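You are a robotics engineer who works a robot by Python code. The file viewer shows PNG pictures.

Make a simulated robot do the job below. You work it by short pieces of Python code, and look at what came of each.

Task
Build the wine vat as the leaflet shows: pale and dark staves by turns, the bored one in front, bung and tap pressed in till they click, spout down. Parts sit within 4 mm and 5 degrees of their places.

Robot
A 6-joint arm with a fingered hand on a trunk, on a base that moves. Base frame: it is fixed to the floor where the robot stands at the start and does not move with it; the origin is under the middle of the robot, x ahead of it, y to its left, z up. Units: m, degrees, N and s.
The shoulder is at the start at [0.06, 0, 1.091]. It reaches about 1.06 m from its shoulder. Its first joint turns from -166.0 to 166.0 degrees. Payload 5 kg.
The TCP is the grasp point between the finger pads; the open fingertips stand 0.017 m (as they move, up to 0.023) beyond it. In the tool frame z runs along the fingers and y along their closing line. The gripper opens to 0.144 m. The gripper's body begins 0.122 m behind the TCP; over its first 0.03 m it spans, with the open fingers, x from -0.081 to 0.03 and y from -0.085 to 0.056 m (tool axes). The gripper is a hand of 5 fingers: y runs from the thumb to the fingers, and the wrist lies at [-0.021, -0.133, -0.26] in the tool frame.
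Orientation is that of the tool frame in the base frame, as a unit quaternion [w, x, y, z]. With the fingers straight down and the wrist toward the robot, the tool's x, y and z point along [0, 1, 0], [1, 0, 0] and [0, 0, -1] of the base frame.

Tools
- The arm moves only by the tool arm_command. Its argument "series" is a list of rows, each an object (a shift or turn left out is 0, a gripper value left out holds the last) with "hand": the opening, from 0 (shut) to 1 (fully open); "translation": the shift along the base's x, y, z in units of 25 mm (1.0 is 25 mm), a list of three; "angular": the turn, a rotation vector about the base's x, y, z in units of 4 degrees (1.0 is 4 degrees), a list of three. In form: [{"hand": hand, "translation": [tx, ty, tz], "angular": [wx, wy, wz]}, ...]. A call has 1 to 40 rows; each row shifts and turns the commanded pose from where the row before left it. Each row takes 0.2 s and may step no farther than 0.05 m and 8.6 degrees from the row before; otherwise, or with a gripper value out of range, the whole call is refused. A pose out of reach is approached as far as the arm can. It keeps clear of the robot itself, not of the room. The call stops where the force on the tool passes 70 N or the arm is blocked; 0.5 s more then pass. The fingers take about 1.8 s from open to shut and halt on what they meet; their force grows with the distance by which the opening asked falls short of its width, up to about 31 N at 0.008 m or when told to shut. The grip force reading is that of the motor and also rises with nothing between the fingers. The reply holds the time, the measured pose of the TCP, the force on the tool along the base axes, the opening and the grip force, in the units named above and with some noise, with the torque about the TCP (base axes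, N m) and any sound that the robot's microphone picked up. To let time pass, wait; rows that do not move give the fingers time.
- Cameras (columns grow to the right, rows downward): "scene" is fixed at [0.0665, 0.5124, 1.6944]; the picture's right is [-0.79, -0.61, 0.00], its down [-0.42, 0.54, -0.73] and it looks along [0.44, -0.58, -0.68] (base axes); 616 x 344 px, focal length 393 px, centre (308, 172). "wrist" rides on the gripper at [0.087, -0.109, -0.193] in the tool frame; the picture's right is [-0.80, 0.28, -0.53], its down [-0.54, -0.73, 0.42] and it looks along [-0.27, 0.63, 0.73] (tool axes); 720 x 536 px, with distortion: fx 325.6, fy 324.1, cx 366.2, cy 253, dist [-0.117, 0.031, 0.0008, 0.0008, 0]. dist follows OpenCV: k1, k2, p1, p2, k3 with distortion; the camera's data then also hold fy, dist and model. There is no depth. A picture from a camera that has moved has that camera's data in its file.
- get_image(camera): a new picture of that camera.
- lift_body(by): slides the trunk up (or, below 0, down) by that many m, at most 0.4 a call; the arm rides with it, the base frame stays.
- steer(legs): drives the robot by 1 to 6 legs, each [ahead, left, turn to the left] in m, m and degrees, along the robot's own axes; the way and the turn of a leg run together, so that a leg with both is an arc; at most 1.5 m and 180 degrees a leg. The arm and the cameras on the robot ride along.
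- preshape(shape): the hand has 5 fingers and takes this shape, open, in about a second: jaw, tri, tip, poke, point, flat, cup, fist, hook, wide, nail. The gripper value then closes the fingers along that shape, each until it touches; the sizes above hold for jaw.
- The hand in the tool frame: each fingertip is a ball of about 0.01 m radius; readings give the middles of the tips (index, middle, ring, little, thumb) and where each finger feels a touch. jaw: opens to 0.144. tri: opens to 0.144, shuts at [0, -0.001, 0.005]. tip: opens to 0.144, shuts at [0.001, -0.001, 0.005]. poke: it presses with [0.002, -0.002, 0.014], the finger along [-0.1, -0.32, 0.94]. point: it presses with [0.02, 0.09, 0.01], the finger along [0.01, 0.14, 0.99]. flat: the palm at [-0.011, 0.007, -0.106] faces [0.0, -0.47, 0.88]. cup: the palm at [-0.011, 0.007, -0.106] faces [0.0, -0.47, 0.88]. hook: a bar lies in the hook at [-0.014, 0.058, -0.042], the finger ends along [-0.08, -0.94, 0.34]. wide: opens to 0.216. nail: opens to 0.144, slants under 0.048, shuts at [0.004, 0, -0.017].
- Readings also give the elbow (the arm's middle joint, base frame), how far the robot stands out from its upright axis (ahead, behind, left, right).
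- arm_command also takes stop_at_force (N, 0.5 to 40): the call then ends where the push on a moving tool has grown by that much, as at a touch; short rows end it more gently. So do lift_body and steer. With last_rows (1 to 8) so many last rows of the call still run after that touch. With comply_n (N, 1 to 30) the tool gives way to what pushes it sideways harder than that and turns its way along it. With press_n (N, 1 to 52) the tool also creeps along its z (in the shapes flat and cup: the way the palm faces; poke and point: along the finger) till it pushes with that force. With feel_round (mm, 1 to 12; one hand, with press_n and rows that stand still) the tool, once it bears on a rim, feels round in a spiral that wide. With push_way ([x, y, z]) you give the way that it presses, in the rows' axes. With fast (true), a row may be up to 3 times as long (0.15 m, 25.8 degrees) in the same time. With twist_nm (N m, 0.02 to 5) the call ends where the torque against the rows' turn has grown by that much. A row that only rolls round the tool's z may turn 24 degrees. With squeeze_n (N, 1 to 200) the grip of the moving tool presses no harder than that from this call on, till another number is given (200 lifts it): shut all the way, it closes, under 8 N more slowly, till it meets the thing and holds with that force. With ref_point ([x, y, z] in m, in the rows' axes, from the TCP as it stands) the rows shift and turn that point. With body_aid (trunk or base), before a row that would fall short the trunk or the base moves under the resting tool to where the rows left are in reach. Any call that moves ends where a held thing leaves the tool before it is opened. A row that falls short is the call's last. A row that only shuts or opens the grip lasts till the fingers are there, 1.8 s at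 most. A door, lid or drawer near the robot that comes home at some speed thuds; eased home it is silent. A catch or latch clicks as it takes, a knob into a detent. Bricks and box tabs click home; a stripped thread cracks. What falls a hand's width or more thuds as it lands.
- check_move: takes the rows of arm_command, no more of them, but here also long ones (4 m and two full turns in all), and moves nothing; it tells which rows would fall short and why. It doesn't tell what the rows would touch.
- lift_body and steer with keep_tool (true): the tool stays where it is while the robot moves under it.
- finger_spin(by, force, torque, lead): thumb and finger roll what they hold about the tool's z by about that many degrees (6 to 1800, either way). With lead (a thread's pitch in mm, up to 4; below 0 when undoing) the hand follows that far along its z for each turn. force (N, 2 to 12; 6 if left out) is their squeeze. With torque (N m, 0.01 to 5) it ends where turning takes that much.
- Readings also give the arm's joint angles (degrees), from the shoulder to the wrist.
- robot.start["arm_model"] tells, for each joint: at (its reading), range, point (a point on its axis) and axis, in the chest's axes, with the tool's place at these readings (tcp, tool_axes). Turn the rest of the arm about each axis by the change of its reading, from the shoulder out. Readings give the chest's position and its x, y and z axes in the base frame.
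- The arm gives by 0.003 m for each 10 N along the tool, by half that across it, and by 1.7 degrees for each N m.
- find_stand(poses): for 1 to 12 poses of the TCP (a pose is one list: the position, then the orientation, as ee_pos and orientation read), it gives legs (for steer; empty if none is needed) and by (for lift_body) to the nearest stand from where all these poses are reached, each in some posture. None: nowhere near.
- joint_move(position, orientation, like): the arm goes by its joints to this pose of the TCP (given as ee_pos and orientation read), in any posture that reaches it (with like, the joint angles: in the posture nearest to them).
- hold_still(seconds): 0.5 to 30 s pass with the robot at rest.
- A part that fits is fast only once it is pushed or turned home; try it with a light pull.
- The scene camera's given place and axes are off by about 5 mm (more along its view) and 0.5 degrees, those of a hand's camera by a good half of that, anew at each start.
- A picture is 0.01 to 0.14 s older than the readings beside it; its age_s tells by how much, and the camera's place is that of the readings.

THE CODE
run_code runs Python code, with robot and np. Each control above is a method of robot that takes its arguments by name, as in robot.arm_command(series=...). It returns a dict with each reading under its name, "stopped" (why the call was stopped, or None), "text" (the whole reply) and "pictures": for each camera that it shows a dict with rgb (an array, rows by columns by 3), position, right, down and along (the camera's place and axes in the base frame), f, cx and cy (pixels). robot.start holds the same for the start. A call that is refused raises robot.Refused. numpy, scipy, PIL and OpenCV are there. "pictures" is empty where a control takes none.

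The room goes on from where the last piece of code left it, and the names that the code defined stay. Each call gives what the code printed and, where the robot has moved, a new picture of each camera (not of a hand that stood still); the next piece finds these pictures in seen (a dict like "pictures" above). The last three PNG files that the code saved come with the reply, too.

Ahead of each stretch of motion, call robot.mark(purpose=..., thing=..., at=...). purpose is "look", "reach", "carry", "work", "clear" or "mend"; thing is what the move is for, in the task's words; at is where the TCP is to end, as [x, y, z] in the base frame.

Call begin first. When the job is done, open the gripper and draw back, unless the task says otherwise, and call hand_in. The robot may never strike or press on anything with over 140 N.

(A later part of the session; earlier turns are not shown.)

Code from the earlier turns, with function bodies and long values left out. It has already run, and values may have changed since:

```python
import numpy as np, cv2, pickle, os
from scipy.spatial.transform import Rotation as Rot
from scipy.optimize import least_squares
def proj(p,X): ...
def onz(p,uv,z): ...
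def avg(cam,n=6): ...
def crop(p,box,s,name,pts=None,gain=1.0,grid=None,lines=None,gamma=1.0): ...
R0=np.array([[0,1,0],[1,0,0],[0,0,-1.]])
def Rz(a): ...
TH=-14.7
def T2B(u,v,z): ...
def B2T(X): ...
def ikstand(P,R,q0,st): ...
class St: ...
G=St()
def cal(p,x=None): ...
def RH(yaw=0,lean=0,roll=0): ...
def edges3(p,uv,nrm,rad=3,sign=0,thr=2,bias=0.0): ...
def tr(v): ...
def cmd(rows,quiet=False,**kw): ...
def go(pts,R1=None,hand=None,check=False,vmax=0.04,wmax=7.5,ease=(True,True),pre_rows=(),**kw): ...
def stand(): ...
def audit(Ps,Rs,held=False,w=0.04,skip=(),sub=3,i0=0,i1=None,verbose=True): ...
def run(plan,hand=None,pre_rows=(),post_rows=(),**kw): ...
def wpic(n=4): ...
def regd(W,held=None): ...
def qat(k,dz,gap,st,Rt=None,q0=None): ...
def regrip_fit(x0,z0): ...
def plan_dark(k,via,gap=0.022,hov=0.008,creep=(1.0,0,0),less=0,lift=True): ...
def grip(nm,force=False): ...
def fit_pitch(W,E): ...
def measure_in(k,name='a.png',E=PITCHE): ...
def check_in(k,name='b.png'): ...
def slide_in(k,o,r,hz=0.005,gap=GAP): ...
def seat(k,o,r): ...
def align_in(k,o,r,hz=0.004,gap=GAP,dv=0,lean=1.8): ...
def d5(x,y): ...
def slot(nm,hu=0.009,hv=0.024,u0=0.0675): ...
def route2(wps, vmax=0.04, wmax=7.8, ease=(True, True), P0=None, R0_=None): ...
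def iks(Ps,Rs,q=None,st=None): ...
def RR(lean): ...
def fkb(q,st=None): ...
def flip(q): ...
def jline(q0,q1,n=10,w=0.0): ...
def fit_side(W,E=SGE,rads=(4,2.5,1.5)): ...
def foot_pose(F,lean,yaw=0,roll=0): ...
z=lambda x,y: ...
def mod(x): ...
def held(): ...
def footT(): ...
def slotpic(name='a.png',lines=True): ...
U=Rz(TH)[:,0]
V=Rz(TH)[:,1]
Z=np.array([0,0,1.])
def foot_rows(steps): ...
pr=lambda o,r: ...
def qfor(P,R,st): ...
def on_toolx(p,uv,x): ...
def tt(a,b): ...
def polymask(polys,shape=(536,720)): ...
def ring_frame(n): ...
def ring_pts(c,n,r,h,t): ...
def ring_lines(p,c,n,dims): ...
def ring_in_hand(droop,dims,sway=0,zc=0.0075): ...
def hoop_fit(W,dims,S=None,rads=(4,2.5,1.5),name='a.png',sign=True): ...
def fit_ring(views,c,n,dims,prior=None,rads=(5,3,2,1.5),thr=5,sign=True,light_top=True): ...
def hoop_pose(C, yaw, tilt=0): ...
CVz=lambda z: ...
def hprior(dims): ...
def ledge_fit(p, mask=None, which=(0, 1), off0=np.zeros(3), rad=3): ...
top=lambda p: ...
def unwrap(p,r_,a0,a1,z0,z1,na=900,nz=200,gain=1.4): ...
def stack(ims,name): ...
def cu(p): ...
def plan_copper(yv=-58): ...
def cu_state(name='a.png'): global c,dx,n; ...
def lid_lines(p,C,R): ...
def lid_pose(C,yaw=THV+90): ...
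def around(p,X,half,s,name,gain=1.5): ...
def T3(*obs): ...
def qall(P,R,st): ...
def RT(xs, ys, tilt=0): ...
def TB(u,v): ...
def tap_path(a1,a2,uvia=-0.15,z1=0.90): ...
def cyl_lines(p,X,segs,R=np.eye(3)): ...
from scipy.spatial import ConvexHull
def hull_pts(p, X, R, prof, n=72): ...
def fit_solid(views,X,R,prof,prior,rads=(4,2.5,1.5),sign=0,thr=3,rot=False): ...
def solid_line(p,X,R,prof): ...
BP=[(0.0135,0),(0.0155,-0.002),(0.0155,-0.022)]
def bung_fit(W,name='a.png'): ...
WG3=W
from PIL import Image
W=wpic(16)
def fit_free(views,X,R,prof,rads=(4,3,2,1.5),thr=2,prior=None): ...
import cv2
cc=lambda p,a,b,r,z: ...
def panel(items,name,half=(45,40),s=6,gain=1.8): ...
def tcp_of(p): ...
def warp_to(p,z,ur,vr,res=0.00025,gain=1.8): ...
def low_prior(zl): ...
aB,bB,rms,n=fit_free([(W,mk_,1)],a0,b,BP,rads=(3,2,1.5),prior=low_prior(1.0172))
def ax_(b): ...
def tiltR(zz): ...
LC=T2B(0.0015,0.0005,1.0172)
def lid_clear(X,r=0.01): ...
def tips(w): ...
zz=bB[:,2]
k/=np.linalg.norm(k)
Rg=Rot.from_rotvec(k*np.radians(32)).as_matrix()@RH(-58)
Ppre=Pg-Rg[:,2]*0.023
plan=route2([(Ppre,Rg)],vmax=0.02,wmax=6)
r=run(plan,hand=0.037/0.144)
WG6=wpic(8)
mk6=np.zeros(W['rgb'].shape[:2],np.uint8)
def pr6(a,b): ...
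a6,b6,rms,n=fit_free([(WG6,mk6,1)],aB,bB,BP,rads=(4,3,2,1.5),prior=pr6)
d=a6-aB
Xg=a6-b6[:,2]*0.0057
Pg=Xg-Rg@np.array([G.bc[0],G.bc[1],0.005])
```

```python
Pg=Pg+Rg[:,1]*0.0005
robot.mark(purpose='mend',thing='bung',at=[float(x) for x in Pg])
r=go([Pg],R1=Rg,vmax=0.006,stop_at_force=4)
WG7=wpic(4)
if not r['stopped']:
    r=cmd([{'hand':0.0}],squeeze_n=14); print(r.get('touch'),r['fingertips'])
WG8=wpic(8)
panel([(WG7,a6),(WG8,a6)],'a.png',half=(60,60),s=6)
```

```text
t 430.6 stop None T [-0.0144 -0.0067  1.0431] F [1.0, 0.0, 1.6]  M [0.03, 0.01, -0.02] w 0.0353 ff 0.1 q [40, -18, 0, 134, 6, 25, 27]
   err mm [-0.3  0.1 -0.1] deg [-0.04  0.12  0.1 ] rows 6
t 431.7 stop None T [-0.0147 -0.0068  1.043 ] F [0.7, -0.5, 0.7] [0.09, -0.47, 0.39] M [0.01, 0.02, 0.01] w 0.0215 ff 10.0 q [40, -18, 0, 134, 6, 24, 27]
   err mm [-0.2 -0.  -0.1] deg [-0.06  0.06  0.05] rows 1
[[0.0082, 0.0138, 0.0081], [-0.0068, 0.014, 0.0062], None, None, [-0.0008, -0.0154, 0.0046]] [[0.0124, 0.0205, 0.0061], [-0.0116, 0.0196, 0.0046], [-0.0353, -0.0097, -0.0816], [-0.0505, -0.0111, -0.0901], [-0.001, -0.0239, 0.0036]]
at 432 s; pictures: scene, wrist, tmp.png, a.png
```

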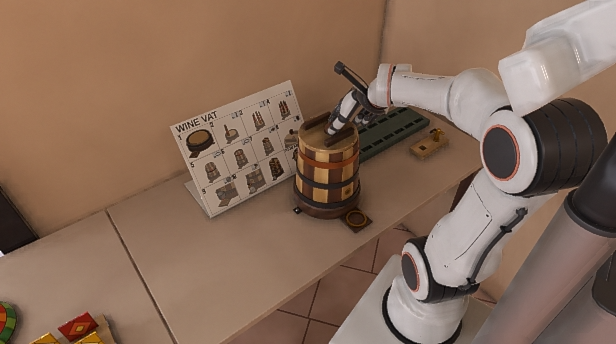

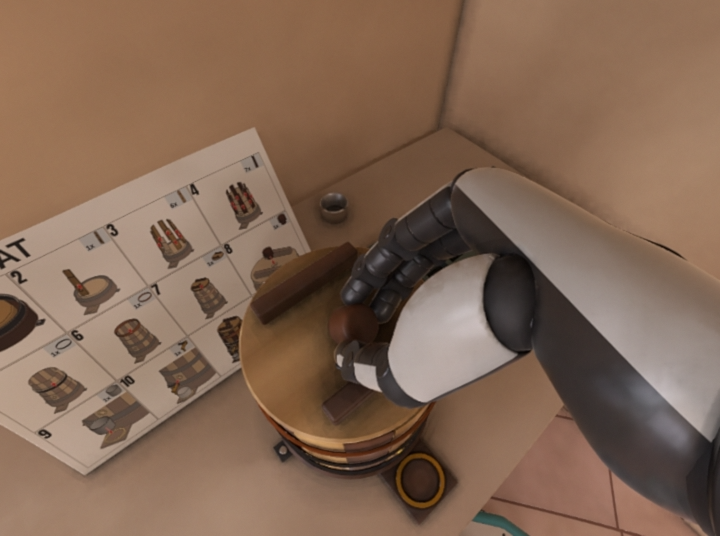

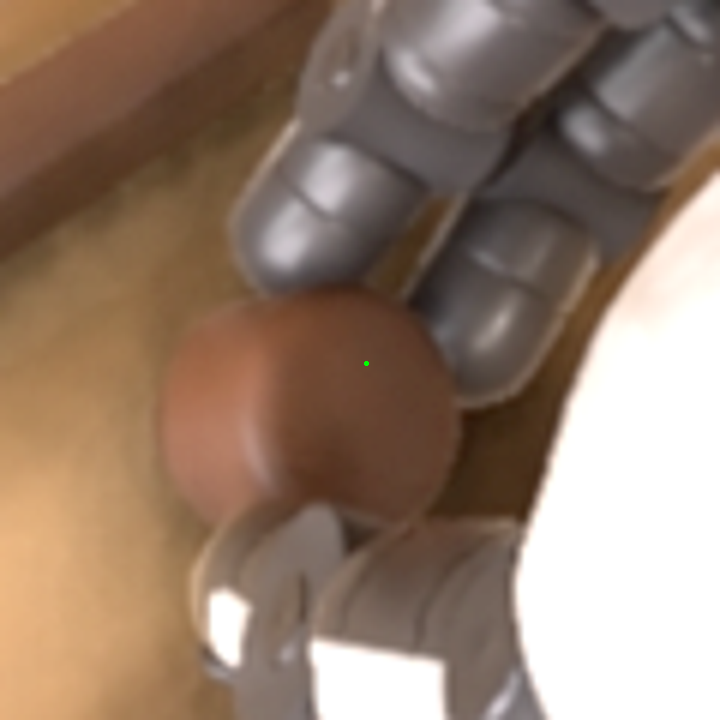

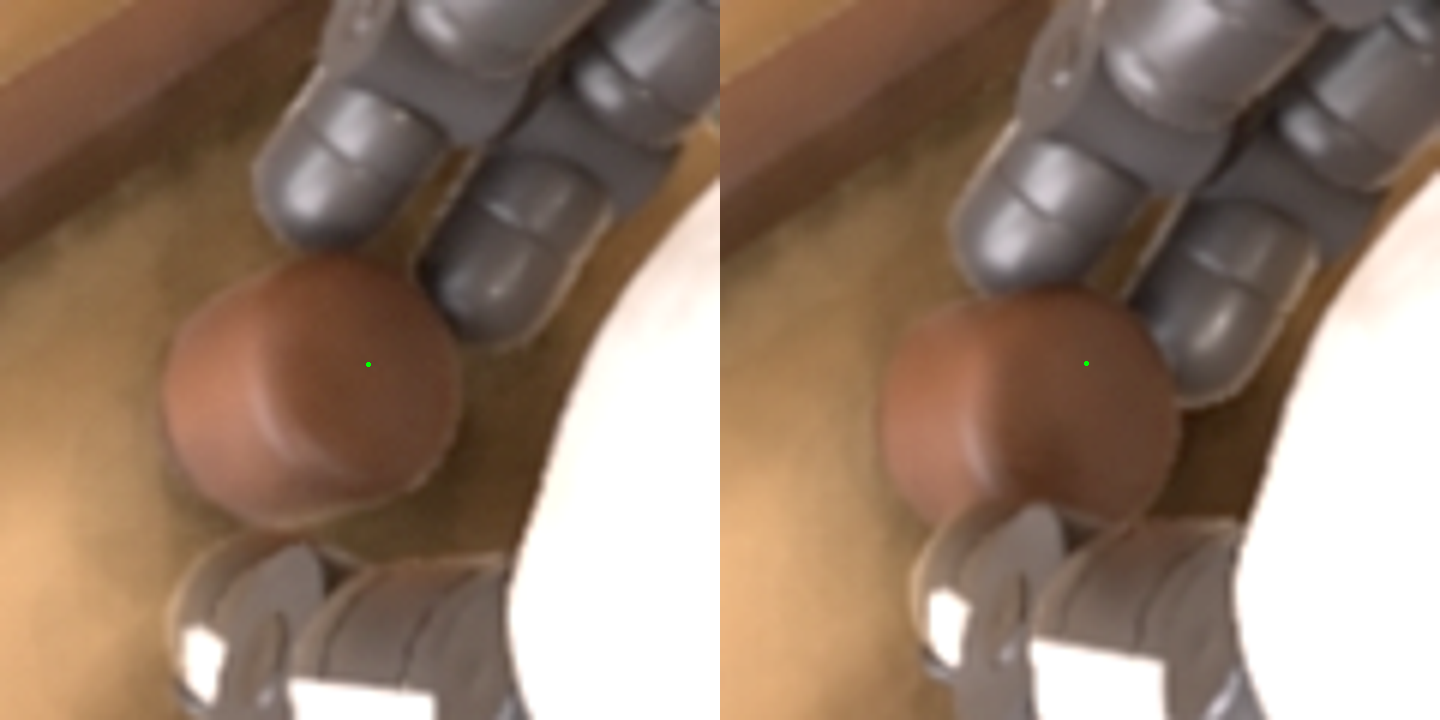

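```python
def inhand(Wp,X0,R0b,name='a.png',show=True):
    m=np.zeros(Wp['rgb'].shape[:2],np.uint8)
    ft=np.array(G.r['fingertips'])
    uvt=proj(cal(Wp),(G.P+G.R@ft[4])[None])[0]
    cv2.fillPoly(m,[np.array([[328,356],[337,343],[350,340],[362,343],[380,346],[400,346],[400,400],[328,400]])],1)
    def pr(a,b):
        z_=b[:,2]; o=[]
        for i in (0,1,4):
            d=G.P+G.R@ft[i]-a; o.append(np.linalg.norm(d-z_*(d@z_)))
        return np.r_[(o[0]+o[1])/2-o[2],o[0]-o[1]]/0.002
    a,b,rms,n=fit_free([(Wp,m,1)],X0,R0b,BP,rads=(5,3,2,1.5),prior=pr)
    at=G.R.T@(a-G.P); zt=G.R.T@b[:,2]
    print('top in tool',(at*1e3).round(1),'axis(up) in tool',zt.round(3),'deg',np.degrees(np.arcsin(zt[:2])).round(1),'rms',round(rms,2),n,'prior',pr(a,b).round(2))
    if show: crop(Wp,(310,285,400,365),10,name,gain=2,gamma=.75,lines=[solid_line(Wp,a,b,BP),cc(Wp,a,b,0.0135,0),cc(Wp,a,b,0.0105,-0.036)])
    return a,b,at,zt
a8,b8,at,zt=inhand(WG8,a6-Rg[:,1]*0.004,b6); print(B2T(a8).round(4),ax_(b8))
a7,b7,rms,n=fit_free([(WG7,None,1)],a6,b6,BP,rads=(4,3,2,1.5)); print(B2T(a7).round(4),ax_(b7),rms,(G.R.T@(a7-G.P)*1e3).round(1))
```

```text
top in tool [  4.   -1.8 -11.3] axis(up) in tool [-0.234  0.326 -0.916] deg [-13.5  19.1] rms 0.88 72 prior [ 5.23 -1.55]
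[-0.0172 -0.0075  1.0548] (np.float64(50.9), np.float64(-117.0))
[-0.013  -0.0079  1.0462] (np.float64(34.8), np.float64(-147.0)) 0.4037556059524732 [ 2.4  1.5 -2.5]
at 432 s; pictures: a.png
```

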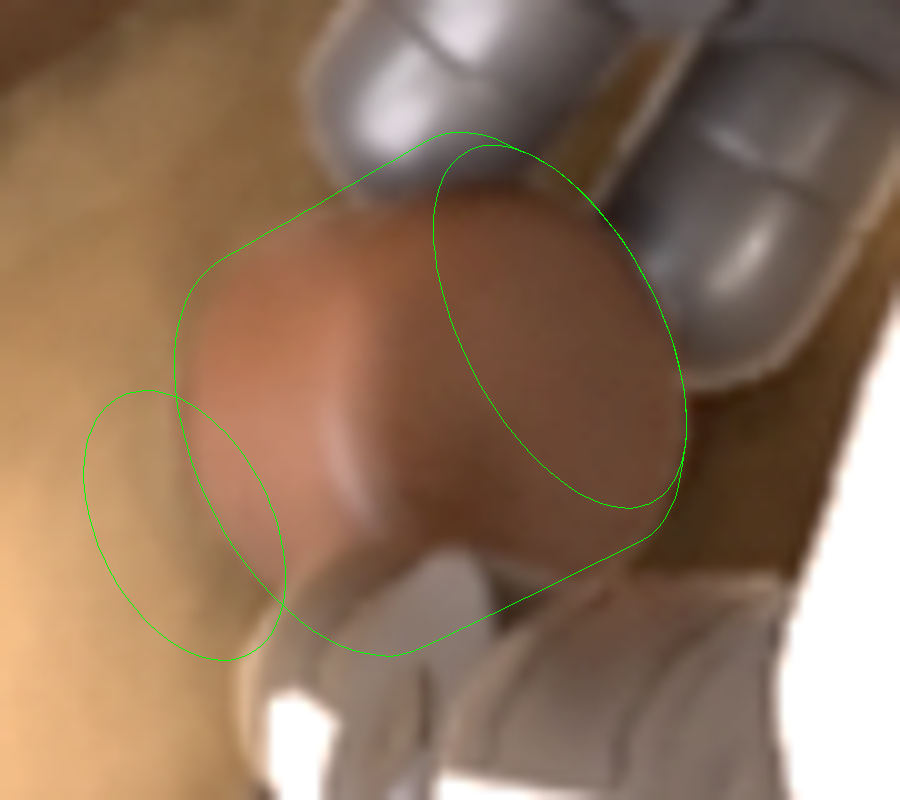

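```python
from scipy.ndimage import map_coordinates, gaussian_filter
def bung_outline(Wp,c0,angs,r0=14,r1=34):
    im=Wp['rgb'].astype(float); ch=np.log((im[...,0]+2)/(im[...,1]+2))
    pts=[]
    for an in np.radians(angs):
        rr=np.arange(r0,r1,0.1); xs=c0[0]+rr*np.cos(an); ys=c0[1]+rr*np.sin(an)
        s=map_coordinates(ch,[ys,xs],order=3); g=gaussian_filter(np.gradient(s),6); i=np.argmin(g[8:-8])+8
        pts.append([xs[i],ys[i]])
    return np.array(pts)
def hull_res(p,a,b,prof,pts):
    t=np.radians(np.arange(120)*3); Lp=np.concatenate([np.c_[rr*np.cos(t),rr*np.sin(t),np.full(120,z_)] for rr,z_ in prof])
    uv=proj(cal(p),a+Lp@b.T); eq=ConvexHull(uv).equations
    return (pts@eq[:,:2].T+eq[:,2]).max(1)
def fit_pts(Wp,pts,X0,Rb,prior,prof=BP):
    mk=lambda x:(x[:3],Rot.from_rotvec(x[3:]*40).as_matrix()@Rb)
    f=lambda x:np.r_[hull_res(Wp,*mk(x),prof,pts),prior(*mk(x)),x[3:]/0.02]
    s=least_squares(f,np.r_[X0,0,0,0],x_scale=.001,loss='soft_l1',f_scale=0.4,diff_step=None); return (*mk(s.x),np.sqrt(np.mean(s.fun**2)))
def tool_of(p):
    return tcp_of(p)
def inhand(Wp,c0,angs,zt0=-0.001,name='a.png',show=True,sz=0.0007):
    P_,R_=tcp_of(Wp); pts=bung_outline(Wp,c0,angs)
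    pr=lambda a,b:np.r_[((R_.T@(a-P_))[2]-zt0)/sz]
    a,b,rms=fit_pts(Wp,pts,P_+R_@np.array([0.001,0.001,zt0]),R_@R0.T,pr)
    at=R_.T@(a-P_); zt=R_.T@b[:,2]; tip=at-zt*0.036
    print('top',(at*1e3).round(1),'deg',np.degrees(np.arcsin(zt[:2])).round(1),'tip',(tip*1e3).round(1),'rms',round(rms,2))
    if show: crop(Wp,(310,285,400,365),10,name,gain=2,gamma=.75,pts=pts,lines=[solid_line(Wp,a,b,BP),cc(Wp,a,b,0.0135,0),cc(Wp,a,b,0.0105,-0.036)])
    return at,zt
angs=np.r_[np.arange(140,396,6)]
at,zt=inhand(WG8,(353,326),angs)
inhand(WG3,(357,320),np.arange(135,400,6),name='b.png')
inhand(WG7,(353,322),np.arange(0,360,6),name='c.png')
```

```text
top [ 1.9 -2.7 -1. ] deg [-0.4 -8.4] tip [ 2.1  2.6 34.6] rms 1.34
top [ 2.3  3.4 -1.1] deg [ 2.9 -1.9] tip [ 0.5  4.6 34.9] rms 2.12
top [ 3.1  3.5 -1. ] deg [2.1 6. ] tip [ 1.8 -0.3 34.8] rms 2.41
at 432 s; pictures: a.png, b.png, c.png
```

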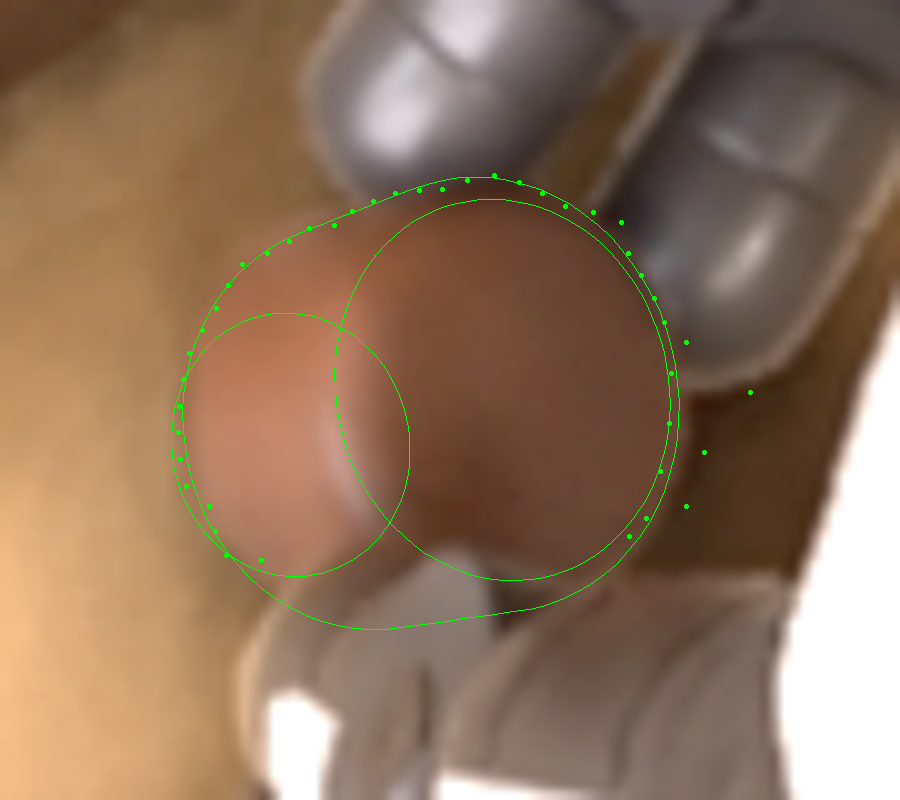

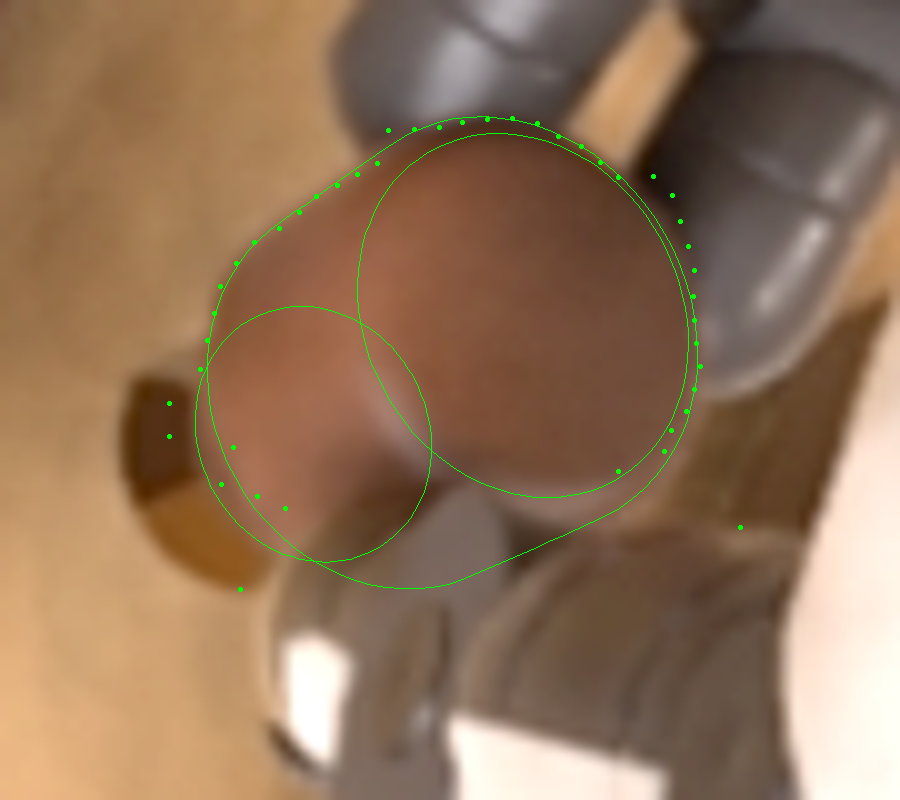

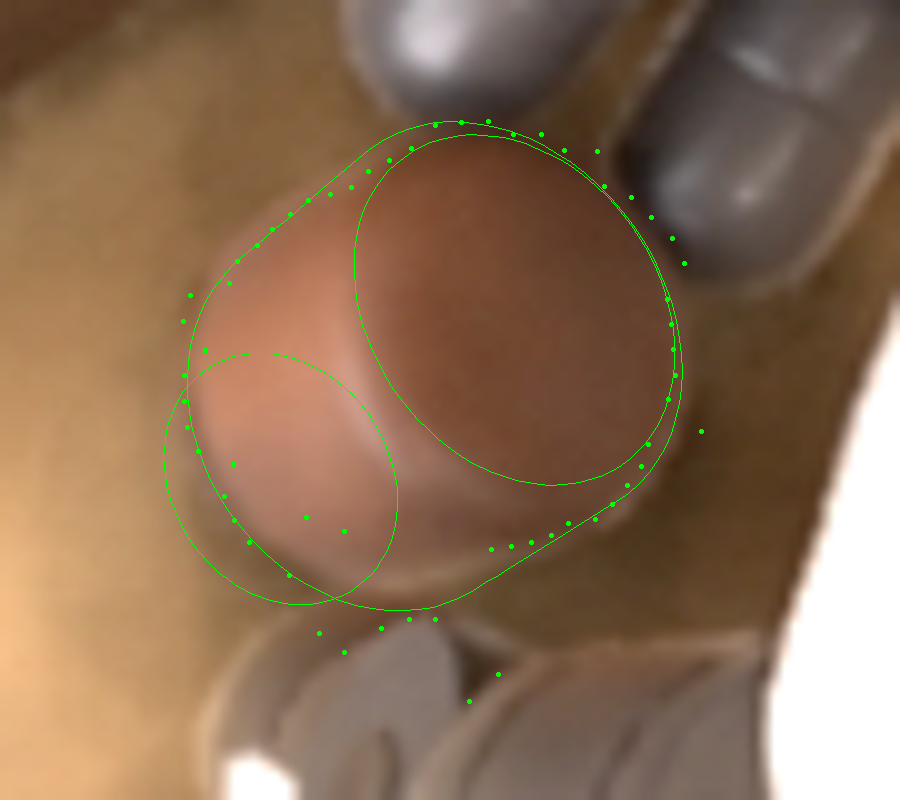

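```python
def align(zt,yaw):
    R_=RH(yaw); z_=R_@zt; k_=np.cross(z_,Z); n_=np.linalg.norm(k_)
    return Rot.from_rotvec(k_/n_*np.arcsin(n_)).as_matrix()@R_
Rh=align(zt,-70); LC=T2B(0.0003,0.0003,1.0172)
Ph=LC+Z*(0.036+0.007)-Rh@at
plan=route2([(G.P+Z*0.009,G.R),(Ph+Z*0.001-U*0.005-V*0.004,None),(Ph,Rh)],vmax=0.012,wmax=6)
# lowest point of the shank along the way
for P_,R_ in zip(plan[0],plan[1]):
    z_=R_@zt; tp=P_+R_@(at-zt*0.036); print(B2T(tp).round(4),round(tp[2]-0.0105*np.sqrt(1-z_[2]**2),4))
audit(plan[0],plan[1],w=0.025)
robot.mark(purpose='mend',thing='bung',at=[float(x) for x in Ph])
r=run(plan,hand=0.0,squeeze_n=200); assert not r['stopped']
print(r['touch'],r['fingertips'])
WG9=wpic(8); SG9=avg('scene',16)
at,zt=inhand(WG9,(355,322),np.arange(140,396,6))
around(SG9,G.P-Z*0.02,(25,22),18,'b.png',gain=1.8)
```

```text
[0.0021 0.0039 1.0145] 1.0089
[0.0021 0.0039 1.0183] 1.0128
[0.0021 0.0036 1.0255] 1.0201
[0.0021 0.0021 1.0271] 1.0225
[0.0019 0.0007 1.0271] 1.0234
[ 0.0016 -0.0005  1.0267] 1.0239
[ 0.0013 -0.0013  1.0261] 1.0242
[ 0.0008 -0.0009  1.0253] 1.0244
[ 0.0005 -0.0001  1.0246] 1.0243
code195:9: RuntimeWarning: invalid value encountered in sqrt
  z_=R_@zt; tp=P_+R_@(at-zt*0.036); print(B2T(tp).round(4),round(tp[2]-0.0105*np.sqrt(1-z_[2]**2),4))
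[0.0003 0.0003 1.0242] nan
clear: 8(h:lid) 10(h:lid) 15 19 22 25 24 24 23
margin min 13.0 minJ5 25.0 max dq [ 4.  4.  0.  5. 16.  8. 12.] end [ 23.  -0.   0. 107. -49.  74.  52.]
t 434.0 stop None T [-0.0008 -0.0026  1.0589] F [-0.2, -0.7, -0.3]  M [0.0, -0.03, 0.01] w 0.018 ff 21.8 q [23, 0, 0, 107, -49, 74, 53]
   err mm [-0.2  0.2  0.1] deg [-0.07 -0.07 -0.14] rows 9
[[0.009, 0.0143, 0.0079], [-0.0088, 0.013, 0.0071], None, None, [-0.0004, -0.0137, 0.0036]] [[0.0134, 0.0188, 0.0071], [-0.0134, 0.0198, 0.0051], [-0.0362, -0.006, -0.0931], [-0.0515, -0.0068, -0.0996], [-0.0014, -0.0225, 0.0043]]
top [ 1.6 -2.9 -1.8] deg [-3.9 -4.6] tip [ 4.1 -0.  34. ] rms 1.53
at 434 s; pictures: scene, wrist, a.png, b.png
```

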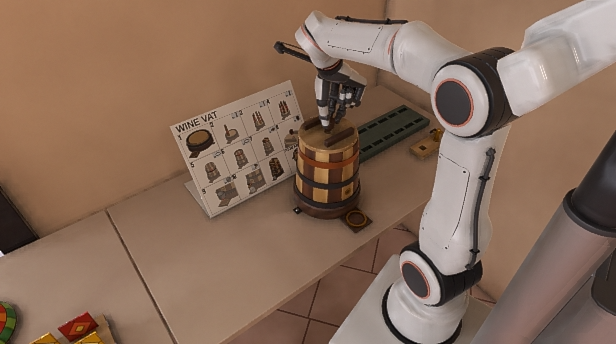

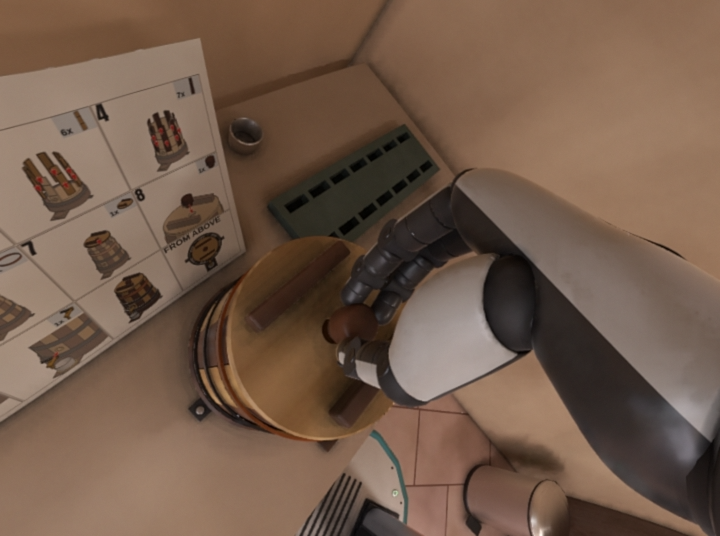

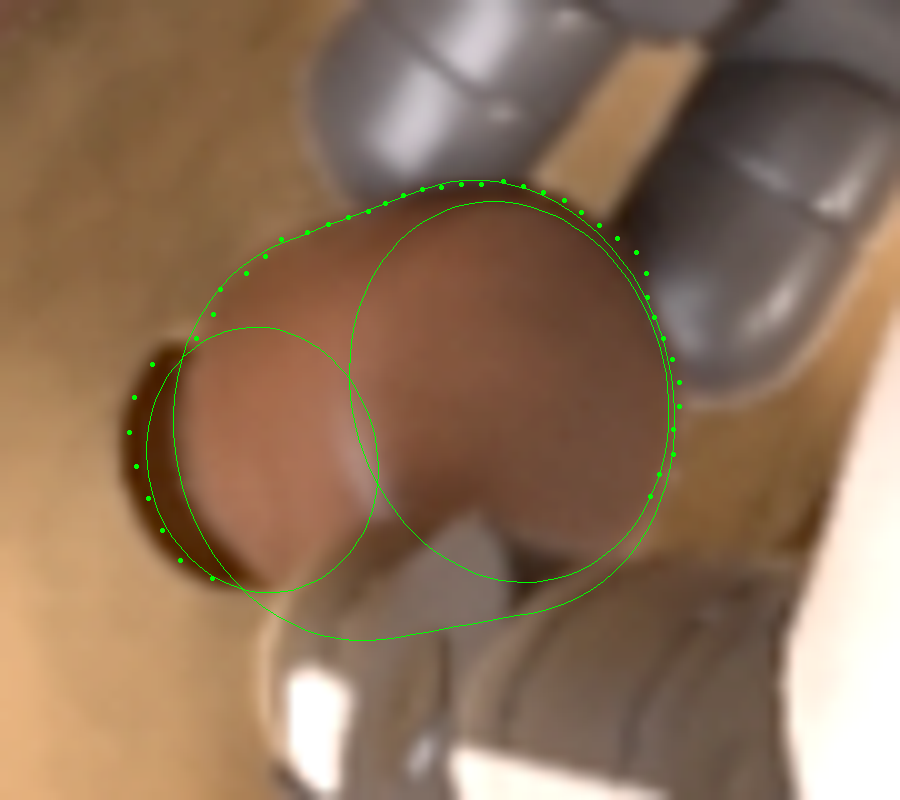

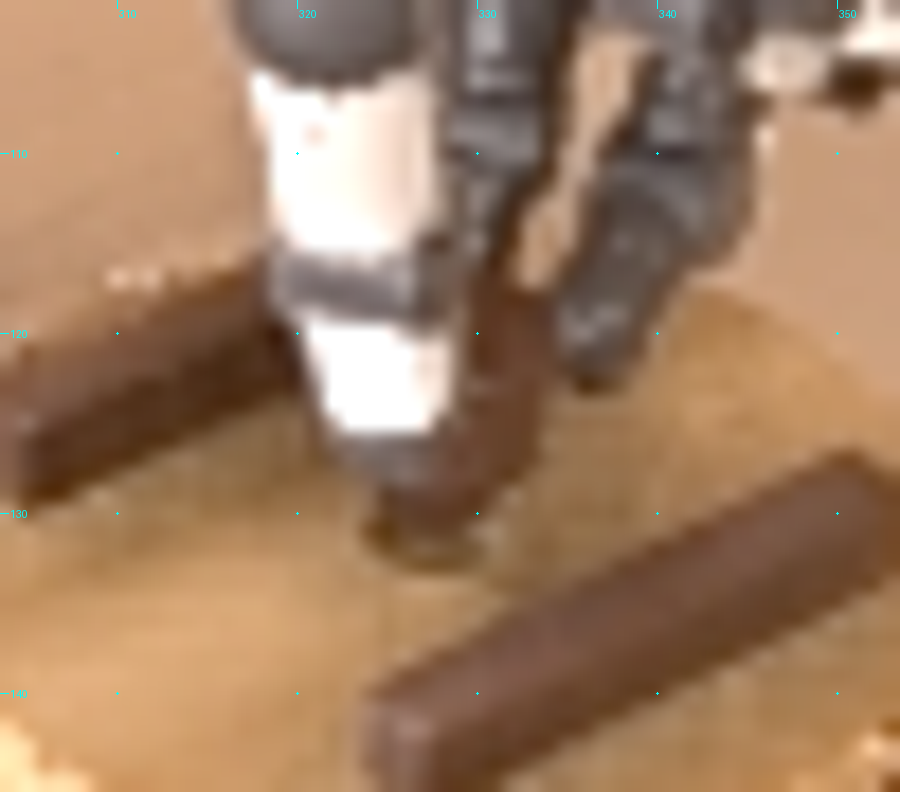

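```python
def px(L): return np.array([[x/10+309.5,y/10+284.5] for x,y in L])
def refine(Wp,pts,c0,rad=1.2):
    nr=pts-np.array(c0); nr/=np.linalg.norm(nr,axis=1)[:,None]
    e,ok,g=edges3(Wp,pts,nr,rad=rad,sign=0,thr=1); return e[ok]
hp=px([(248,570),(225,543),(205,505),(192,460),(188,420),(190,375),(200,330),(215,295),(240,262),(275,238),(310,226),(345,215),(470,186),(510,186),(560,200),(590,217),(645,285),(668,340),(680,410),(677,450),(668,490),(652,525)])
hp=refine(WG9,hp,(353,324))
P_,R_=tcp_of(WG9)
for zt0 in (-0.003,-0.001,0.001):
    pr=lambda a,b:np.r_[((R_.T@(a-P_))[2]-zt0)/0.0001]
    a,b,rms=fit_pts(WG9,hp,P_+R_@np.array([0.001,-0.002,zt0]),np.eye(3),pr)
    at=R_.T@(a-P_); zt=R_.T@b[:,2]
    print(zt0,'top',(at*1e3).round(1),np.degrees(np.arcsin(zt[:2])).round(1),'world',B2T(a).round(4),ax_(b),'tip',B2T(a-b[:,2]*0.0355).round(4),'at balls',((at-zt*(0.005-at[2]))*1e3).round(1),round(rms,2))
    if zt0==-0.001: a9,b9=a,b
ho=refine(WG9,px([(160,350),(138,380),(125,420),(125,460),(135,500),(155,538),(185,568),(215,585)]),(335,330))
def fit_hole(Wp,pts,z=1.0172,r=0.0112):
    X=np.array([onz(cal(Wp),u,z) for u in pts]) if True else None
    s=least_squares(lambda c:np.linalg.norm(X[:,:2]-c,axis=1)-r,LC[:2],x_scale=1e-3); return np.r_[s.x,z],s.fun
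```

```text
-0.003 top [ 3.5 -4.4 -3. ] [  2.9 -12.1] world [0.0012 0.0023 1.0625] (np.float64(4.9), np.float64(69.0)) tip [ 0.0001 -0.0005  1.0271] at balls [ 3.1 -2.7  4.8] 0.25
-0.001 top [ 2.1 -2.8 -1. ] [  0.2 -10. ] world [0.0002 0.0006 1.0602] (np.float64(1.8), np.float64(91.0)) tip [ 0.0002 -0.0005  1.0248] at balls [ 2.  -1.7  4.9] 0.24
0.001 top [ 0.4 -1.1  1. ] [-2.9 -7.7] world [-0.0008 -0.0013  1.058 ] (np.float64(2.7), np.float64(-145.0)) tip [ 0.0005 -0.0003  1.0226] at balls [ 0.6 -0.6  5. ] 0.24
(p, uv, z)
at 434 s; pictures: none, as the robot has not moved
```

```python
Hc,res=fit_hole(WG9,ho); print(B2T(Hc).round(4),(res*1e3).round(2))
for r_ in (0.0108,0.0116): print(r_,B2T(fit_hole(WG9,ho,r=r_)[0]).round(4))
a_=np.ascontiguousarray(warp_to(WG9,1.0172,(-0.1,0.1),(-0.1,0.1),res=0.0002))
t_=B2T(Hc); c_=(int(round((0.1-t_[1])/0.0002)),int(round((0.1-t_[0])/0.0002)))
cv2.circle(a_,c_,56,(0,255,0),1); cv2.circle(a_,c_,415,(0,255,0),1); Image.fromarray(a_).save('a.png')
Wr=regd(WG9); print(B2T(Hc+Wr['position']-WG9['position']).round(4))
```

```text
[0.0007 0.0009 1.0172] [ 0.01 -0.02  0.05  0.02 -0.09 -0.01  0.03  0.03]
0.0108 [0.0009 0.0013 1.0172]
0.0116 [0.0004 0.0005 1.0172]
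reg [-1.1  0.  -0. ] 0.08 17
[0.0018 0.0012 1.0172]
at 434 s; pictures: a.png
```

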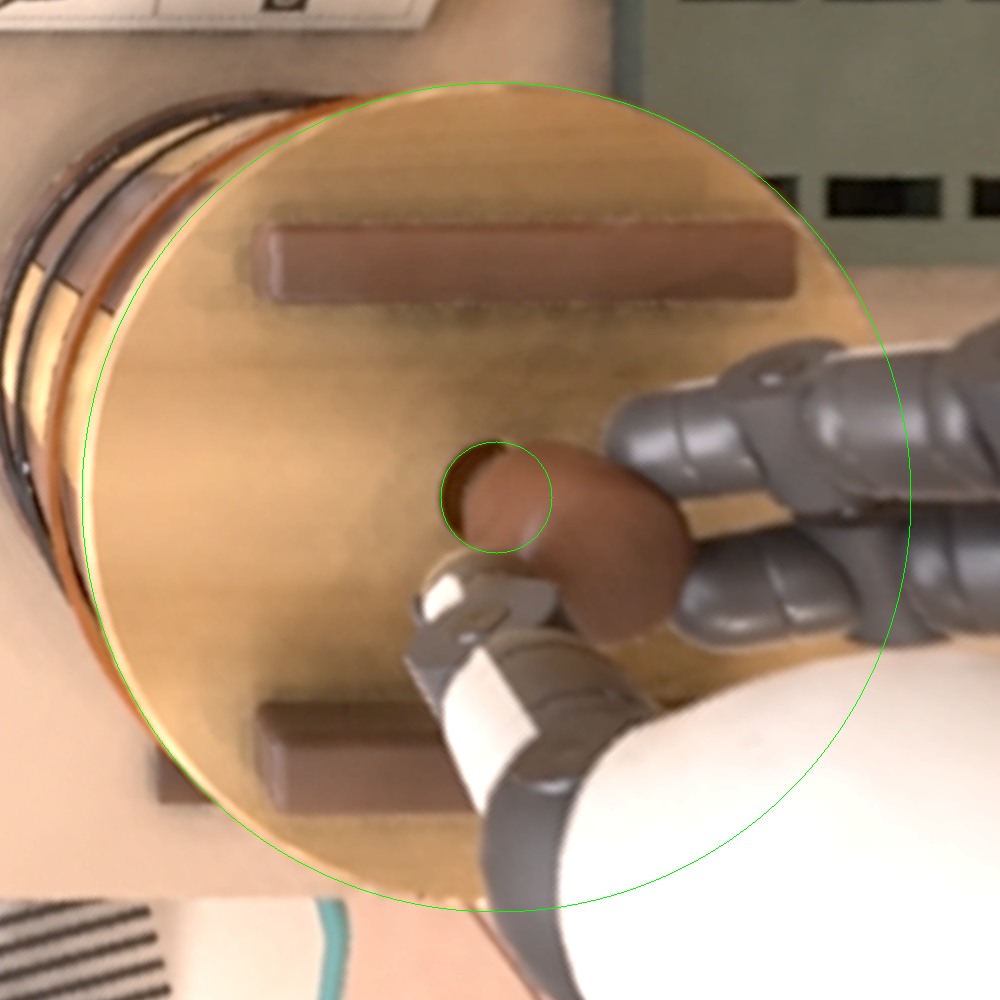

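```python
P9=G.P.copy()
robot.mark(purpose='carry',thing='bung',at=[float(x) for x in P9+U*0.0004+V*0.0013-Z*0.02])
rows=[{'translation':tr(U*0.0004+V*0.0013-Z*0.003)}]+[{'translation':tr(-Z*0.002)}]*10
r=cmd(rows,stop_at_force=2.5); print('down',((G.P-P9)@np.c_[U,V,Z]*1e3).round(1)); print(r['text'][:200]); print(r['touch'],r['fingertips'])
WG10=wpic(8); SG10=avg('scene',16)
crop(WG10,(310,285,400,365),10,'a.png',gain=2,gamma=.75)
crop(SG10,(304,104,354,148),18,'b.png',gain=1.8,gamma=.75)
```

```text
t 435.8 stop stopped in row 7: the force on the tool changed by as much as was asked; the commanded pose now lies on the row's line, as far along as the tool got T [-0.0009 -0.0007  1.0477] F [-2.4, -0.9, -1.7]  M [-0.02, 0.03, 0.0] w 0.0185 ff 26.5 q [22, 0, 0, 108, -49, 72, 54]
    {'stopped in row 7': "the force on the tool changed by as much as was asked; the commanded pose now lies on the row's line, as far along as the tool got"}
   err mm [-0.3  0.7 11.8] deg [-0.06 -0.07 -0.2 ] rows 11
down [ -0.    1.9 -11.2]
clock: 435.8
ee_pos: [0.5575, -0.2269, 1.0477]
orientation: [-0.072, 0.996, 0.043, -0.005]
contact_force: [-2.4, -0.9, -1.7]
ft_torque: [-0.02, 0.03, 0.0]
gripper_width: 0.0185
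finger_force: 26.5
shap
[[0.0104, 0.0126, 0.0065], [-0.0087, 0.0131, 0.0081], None, None, [-0.0017, -0.0139, 0.0036]] [[0.0148, 0.0183, 0.0056], [-0.0134, 0.0198, 0.0051], [-0.0362, -0.006, -0.0931], [-0.0535, -0.0071, -0.1002], [-0.0014, -0.0225, 0.0043]]
at 436 s; pictures: scene, wrist, a.png, b.png
```

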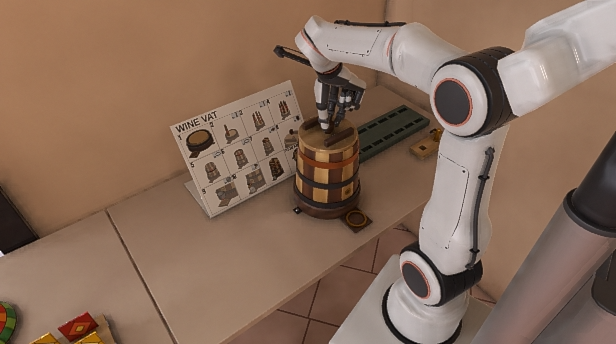

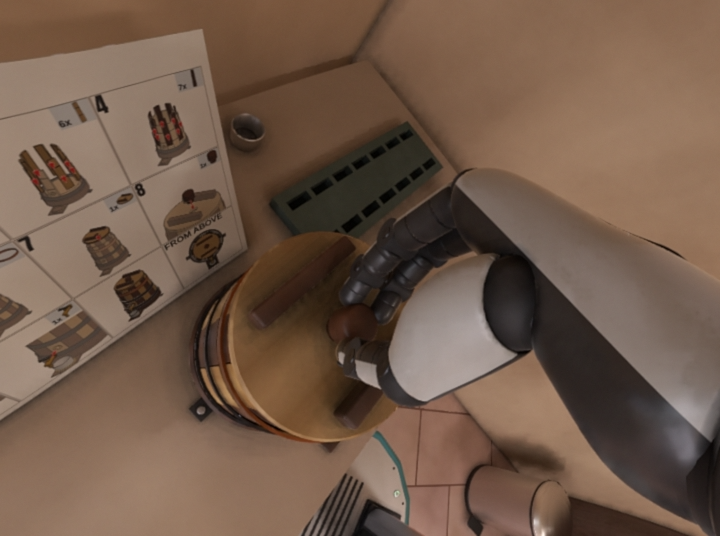

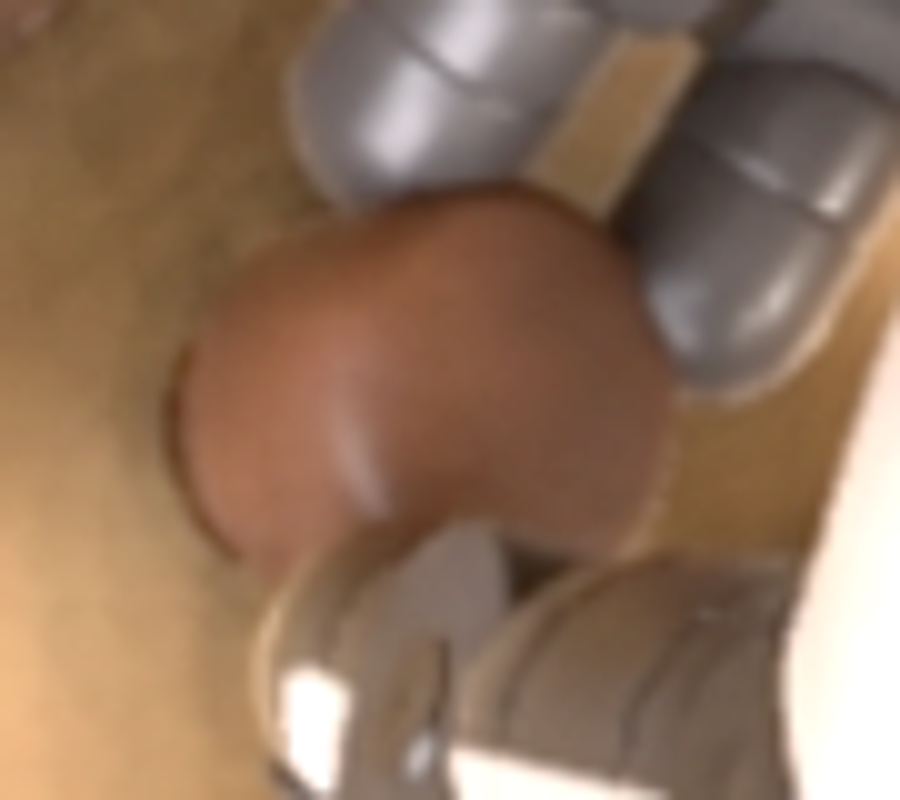

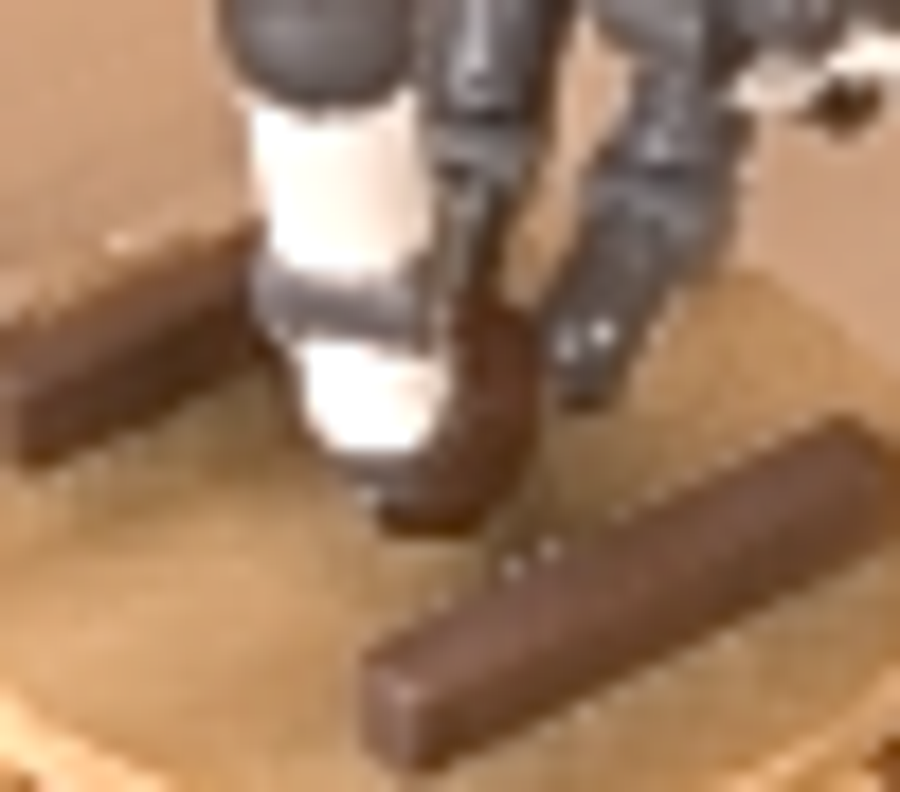

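```python
def mf(r): return np.array(r.get('mean force',r['contact_force']))
def step(d,n=2,**kw):
    r=cmd([{'translation':tr(d)}]+[{}]*n,quiet=True,**kw)
    F=mf(r); print('t',r['clock'],'T',B2T(G.P).round(4),'F(uvz)',(F@np.c_[U,V,Z]).round(1),'M',(np.array(r['ft_torque'])@np.c_[U,V,Z]).round(2),'w',r['gripper_width'],r['stopped'],r.get('sound',''),[k for k in r if 'sound' in k or 'click' in k])
    return r,F
robot.mark(purpose='work',thing='bung',at=[float(x) for x in G.P-Z*0.009])
F=np.array([-2.4,-0.9,0]); 
for i in range(3):
    lat=np.r_[F[:2],0]*0.00025
    r,F=step(lat-Z*0.0015)
    if F[2]>10 or r['stopped']: break
print(r['touch'],r['fingertips'])
WG11=wpic(8); SG11=avg('scene',16)
crop(WG11,(310,285,400,365),10,'a.png',gain=2,gamma=.75)
crop(SG11,(304,104,354,148),18,'b.png',gain=1.8,gamma=.75)
```

```text
t 436.9 T [-0.0014 -0.0015  1.0468] F(uvz) [-0.2 -0.5  2.3] M [-0.03  0.01 -0.04] w 0.0183 None  []
t 437.9 T [-0.0016 -0.0016  1.0457] F(uvz) [-0.6 -0.7  2.9] M [ 0.02  0.01 -0.03] w 0.0181 None  []
t 438.6 T [-0.002  -0.0016  1.0447] F(uvz) [-0.4 -1.4  2.7] M [-0.03  0.   -0.02] w 0.0181 None  []
[[0.0099, 0.0127, 0.0071], [-0.0078, 0.0132, 0.0069], None, None, [-0.0009, -0.0138, 0.004]] [[0.0148, 0.0183, 0.0056], [-0.0127, 0.0193, 0.0049], [-0.0362, -0.006, -0.0931], [-0.0535, -0.0071, -0.1002], [-0.0008, -0.022, 0.0037]]
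at 439 s; pictures: scene, wrist, a.png, b.png
```

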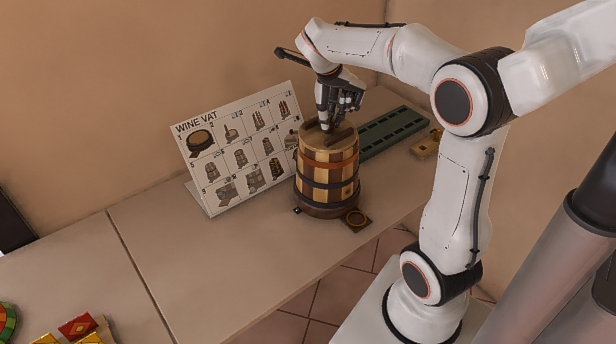

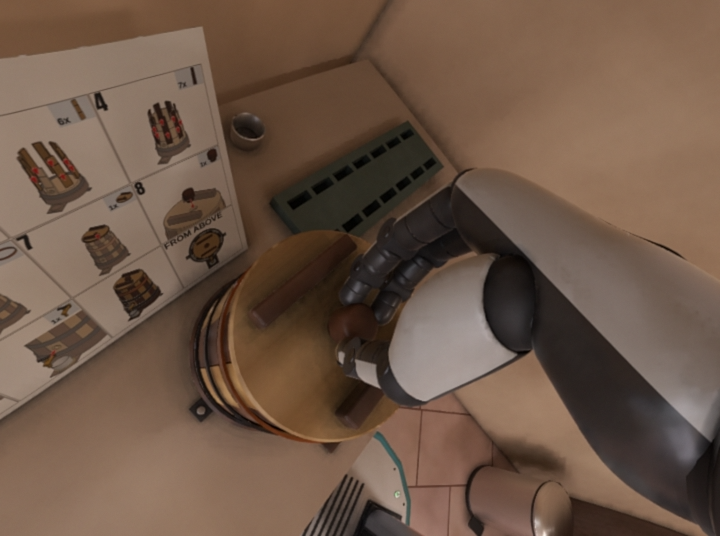

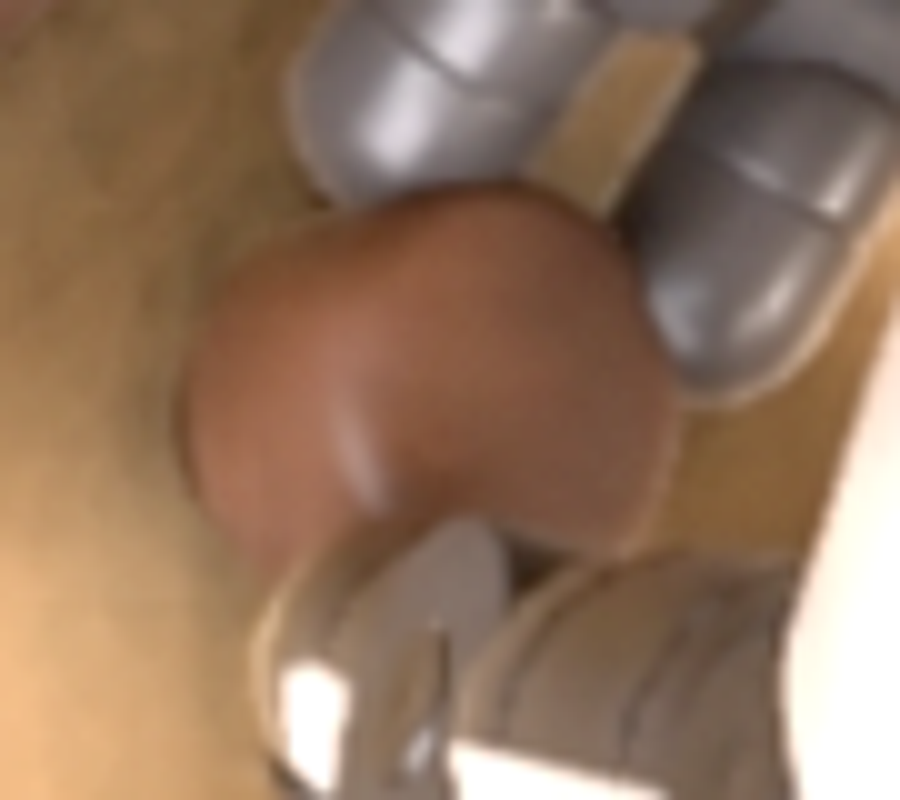

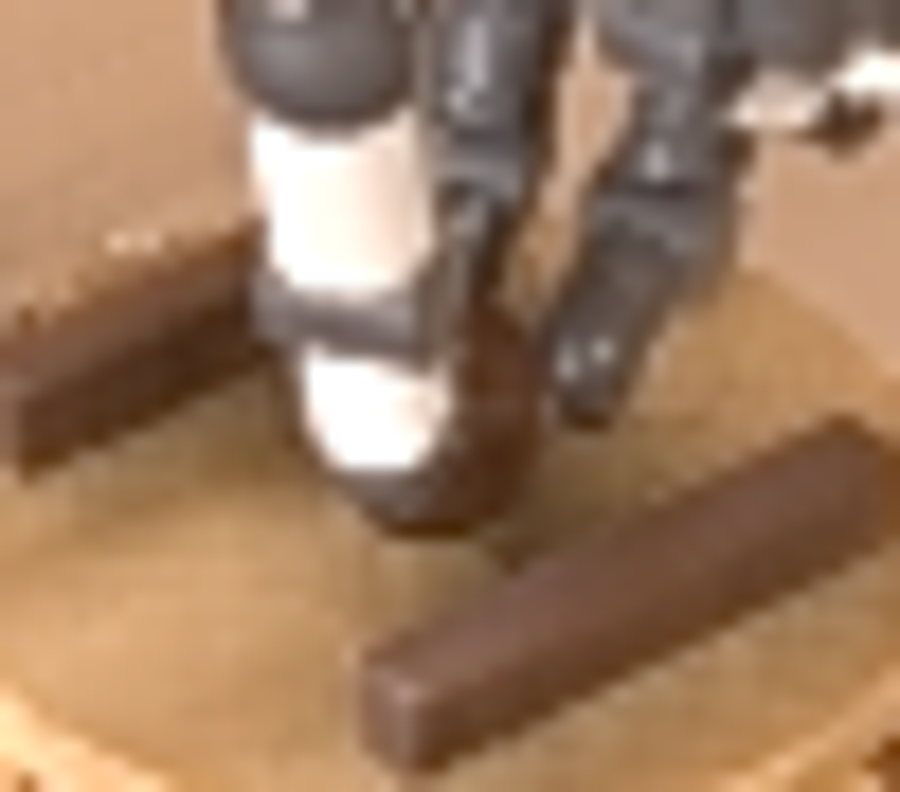

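```python
for i in range(4):
    lat=np.r_[F[:2],0]*0.00025
    r,F=step(lat-Z*0.002)
    if 'click' in r['text'] or F[2]>12 or r['stopped']: break
print(r['text'])
WG12=wpic(8); SG12=avg('scene',16)
crop(WG12,(310,285,400,365),10,'a.png',gain=2,gamma=.75)
crop(SG12,(304,104,354,148),18,'b.png',gain=1.8,gamma=.75)
```

```text
t 439.3 T [-0.0017 -0.0021  1.043 ] F(uvz) [-0.3  0.8  5.4] M [ 0.02 -0.    0.02] w 0.0182 None  []
t 440.0 T [-0.0015 -0.002   1.0419] F(uvz) [ 0.2 -0.5  9.3] M [-0.02  0.04  0.02] w 0.0182 None  []
t 440.8 T [-0.0005 -0.0028  1.0442] F(uvz) [-1.1  0.4 11.1] M [ 0.   -0.04  0.01] w 0.018 None  []
t 441.4 T [-0.0007 -0.0027  1.0428] F(uvz) [ 0.6  0.3 15.3] M [0.03 0.02 0.02] w 0.018 None  []
clock: 441.4
ee_pos: [0.5574, -0.2295, 1.0431]
orientation: [-0.07, 0.996, 0.045, -0.003]
contact_force: [1.7, 0.9, 15.5]
mean force: [0.71, 0.15, 15.32]
ft_torque: [0.03, 0.01, 0.02]
gripper_width: 0.018
finger_force: 30.4
shape: tri
fingertips: [[0.0124, 0.019, 0.0061], [-0.0134, 0.0177, 0.0046], [-0.0362, -0.006, -0.0931], [-0.0535, -0.0071, -0.1002], [-0.0003, -0.022, 0.0038]]
touch: [[0.0096, 0.014, 0.0074], [-0.0097, 0.0129, 0.0077], -, -, [-0.0014, -0.0143, 0.0038]]
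joint angles: [22.6, -0.1, 0.0, 108.9, -49.1, 70.9, 55.1]
elbow: [0.1539, 0.0177, 1.4146]
joints allow a turn about the tool's z of: [100.0, -160.0]
trunk travel left (down, up): [-0.47, 0.12]
robot x, y, heading: [0.0568, 0.0334, 0.4]
stands out: [0.591, 0.319, 0.319, 0.345]
chest position: [0.0617, 0.0318, 1.0609]
chest axes: [[1.0, 0.0019, 0.0], [-0.0019, 1.0, -0.0003], [0.0, 0.0003, 1.0]]
at 441 s; pictures: scene, wrist, a.png, b.png
```

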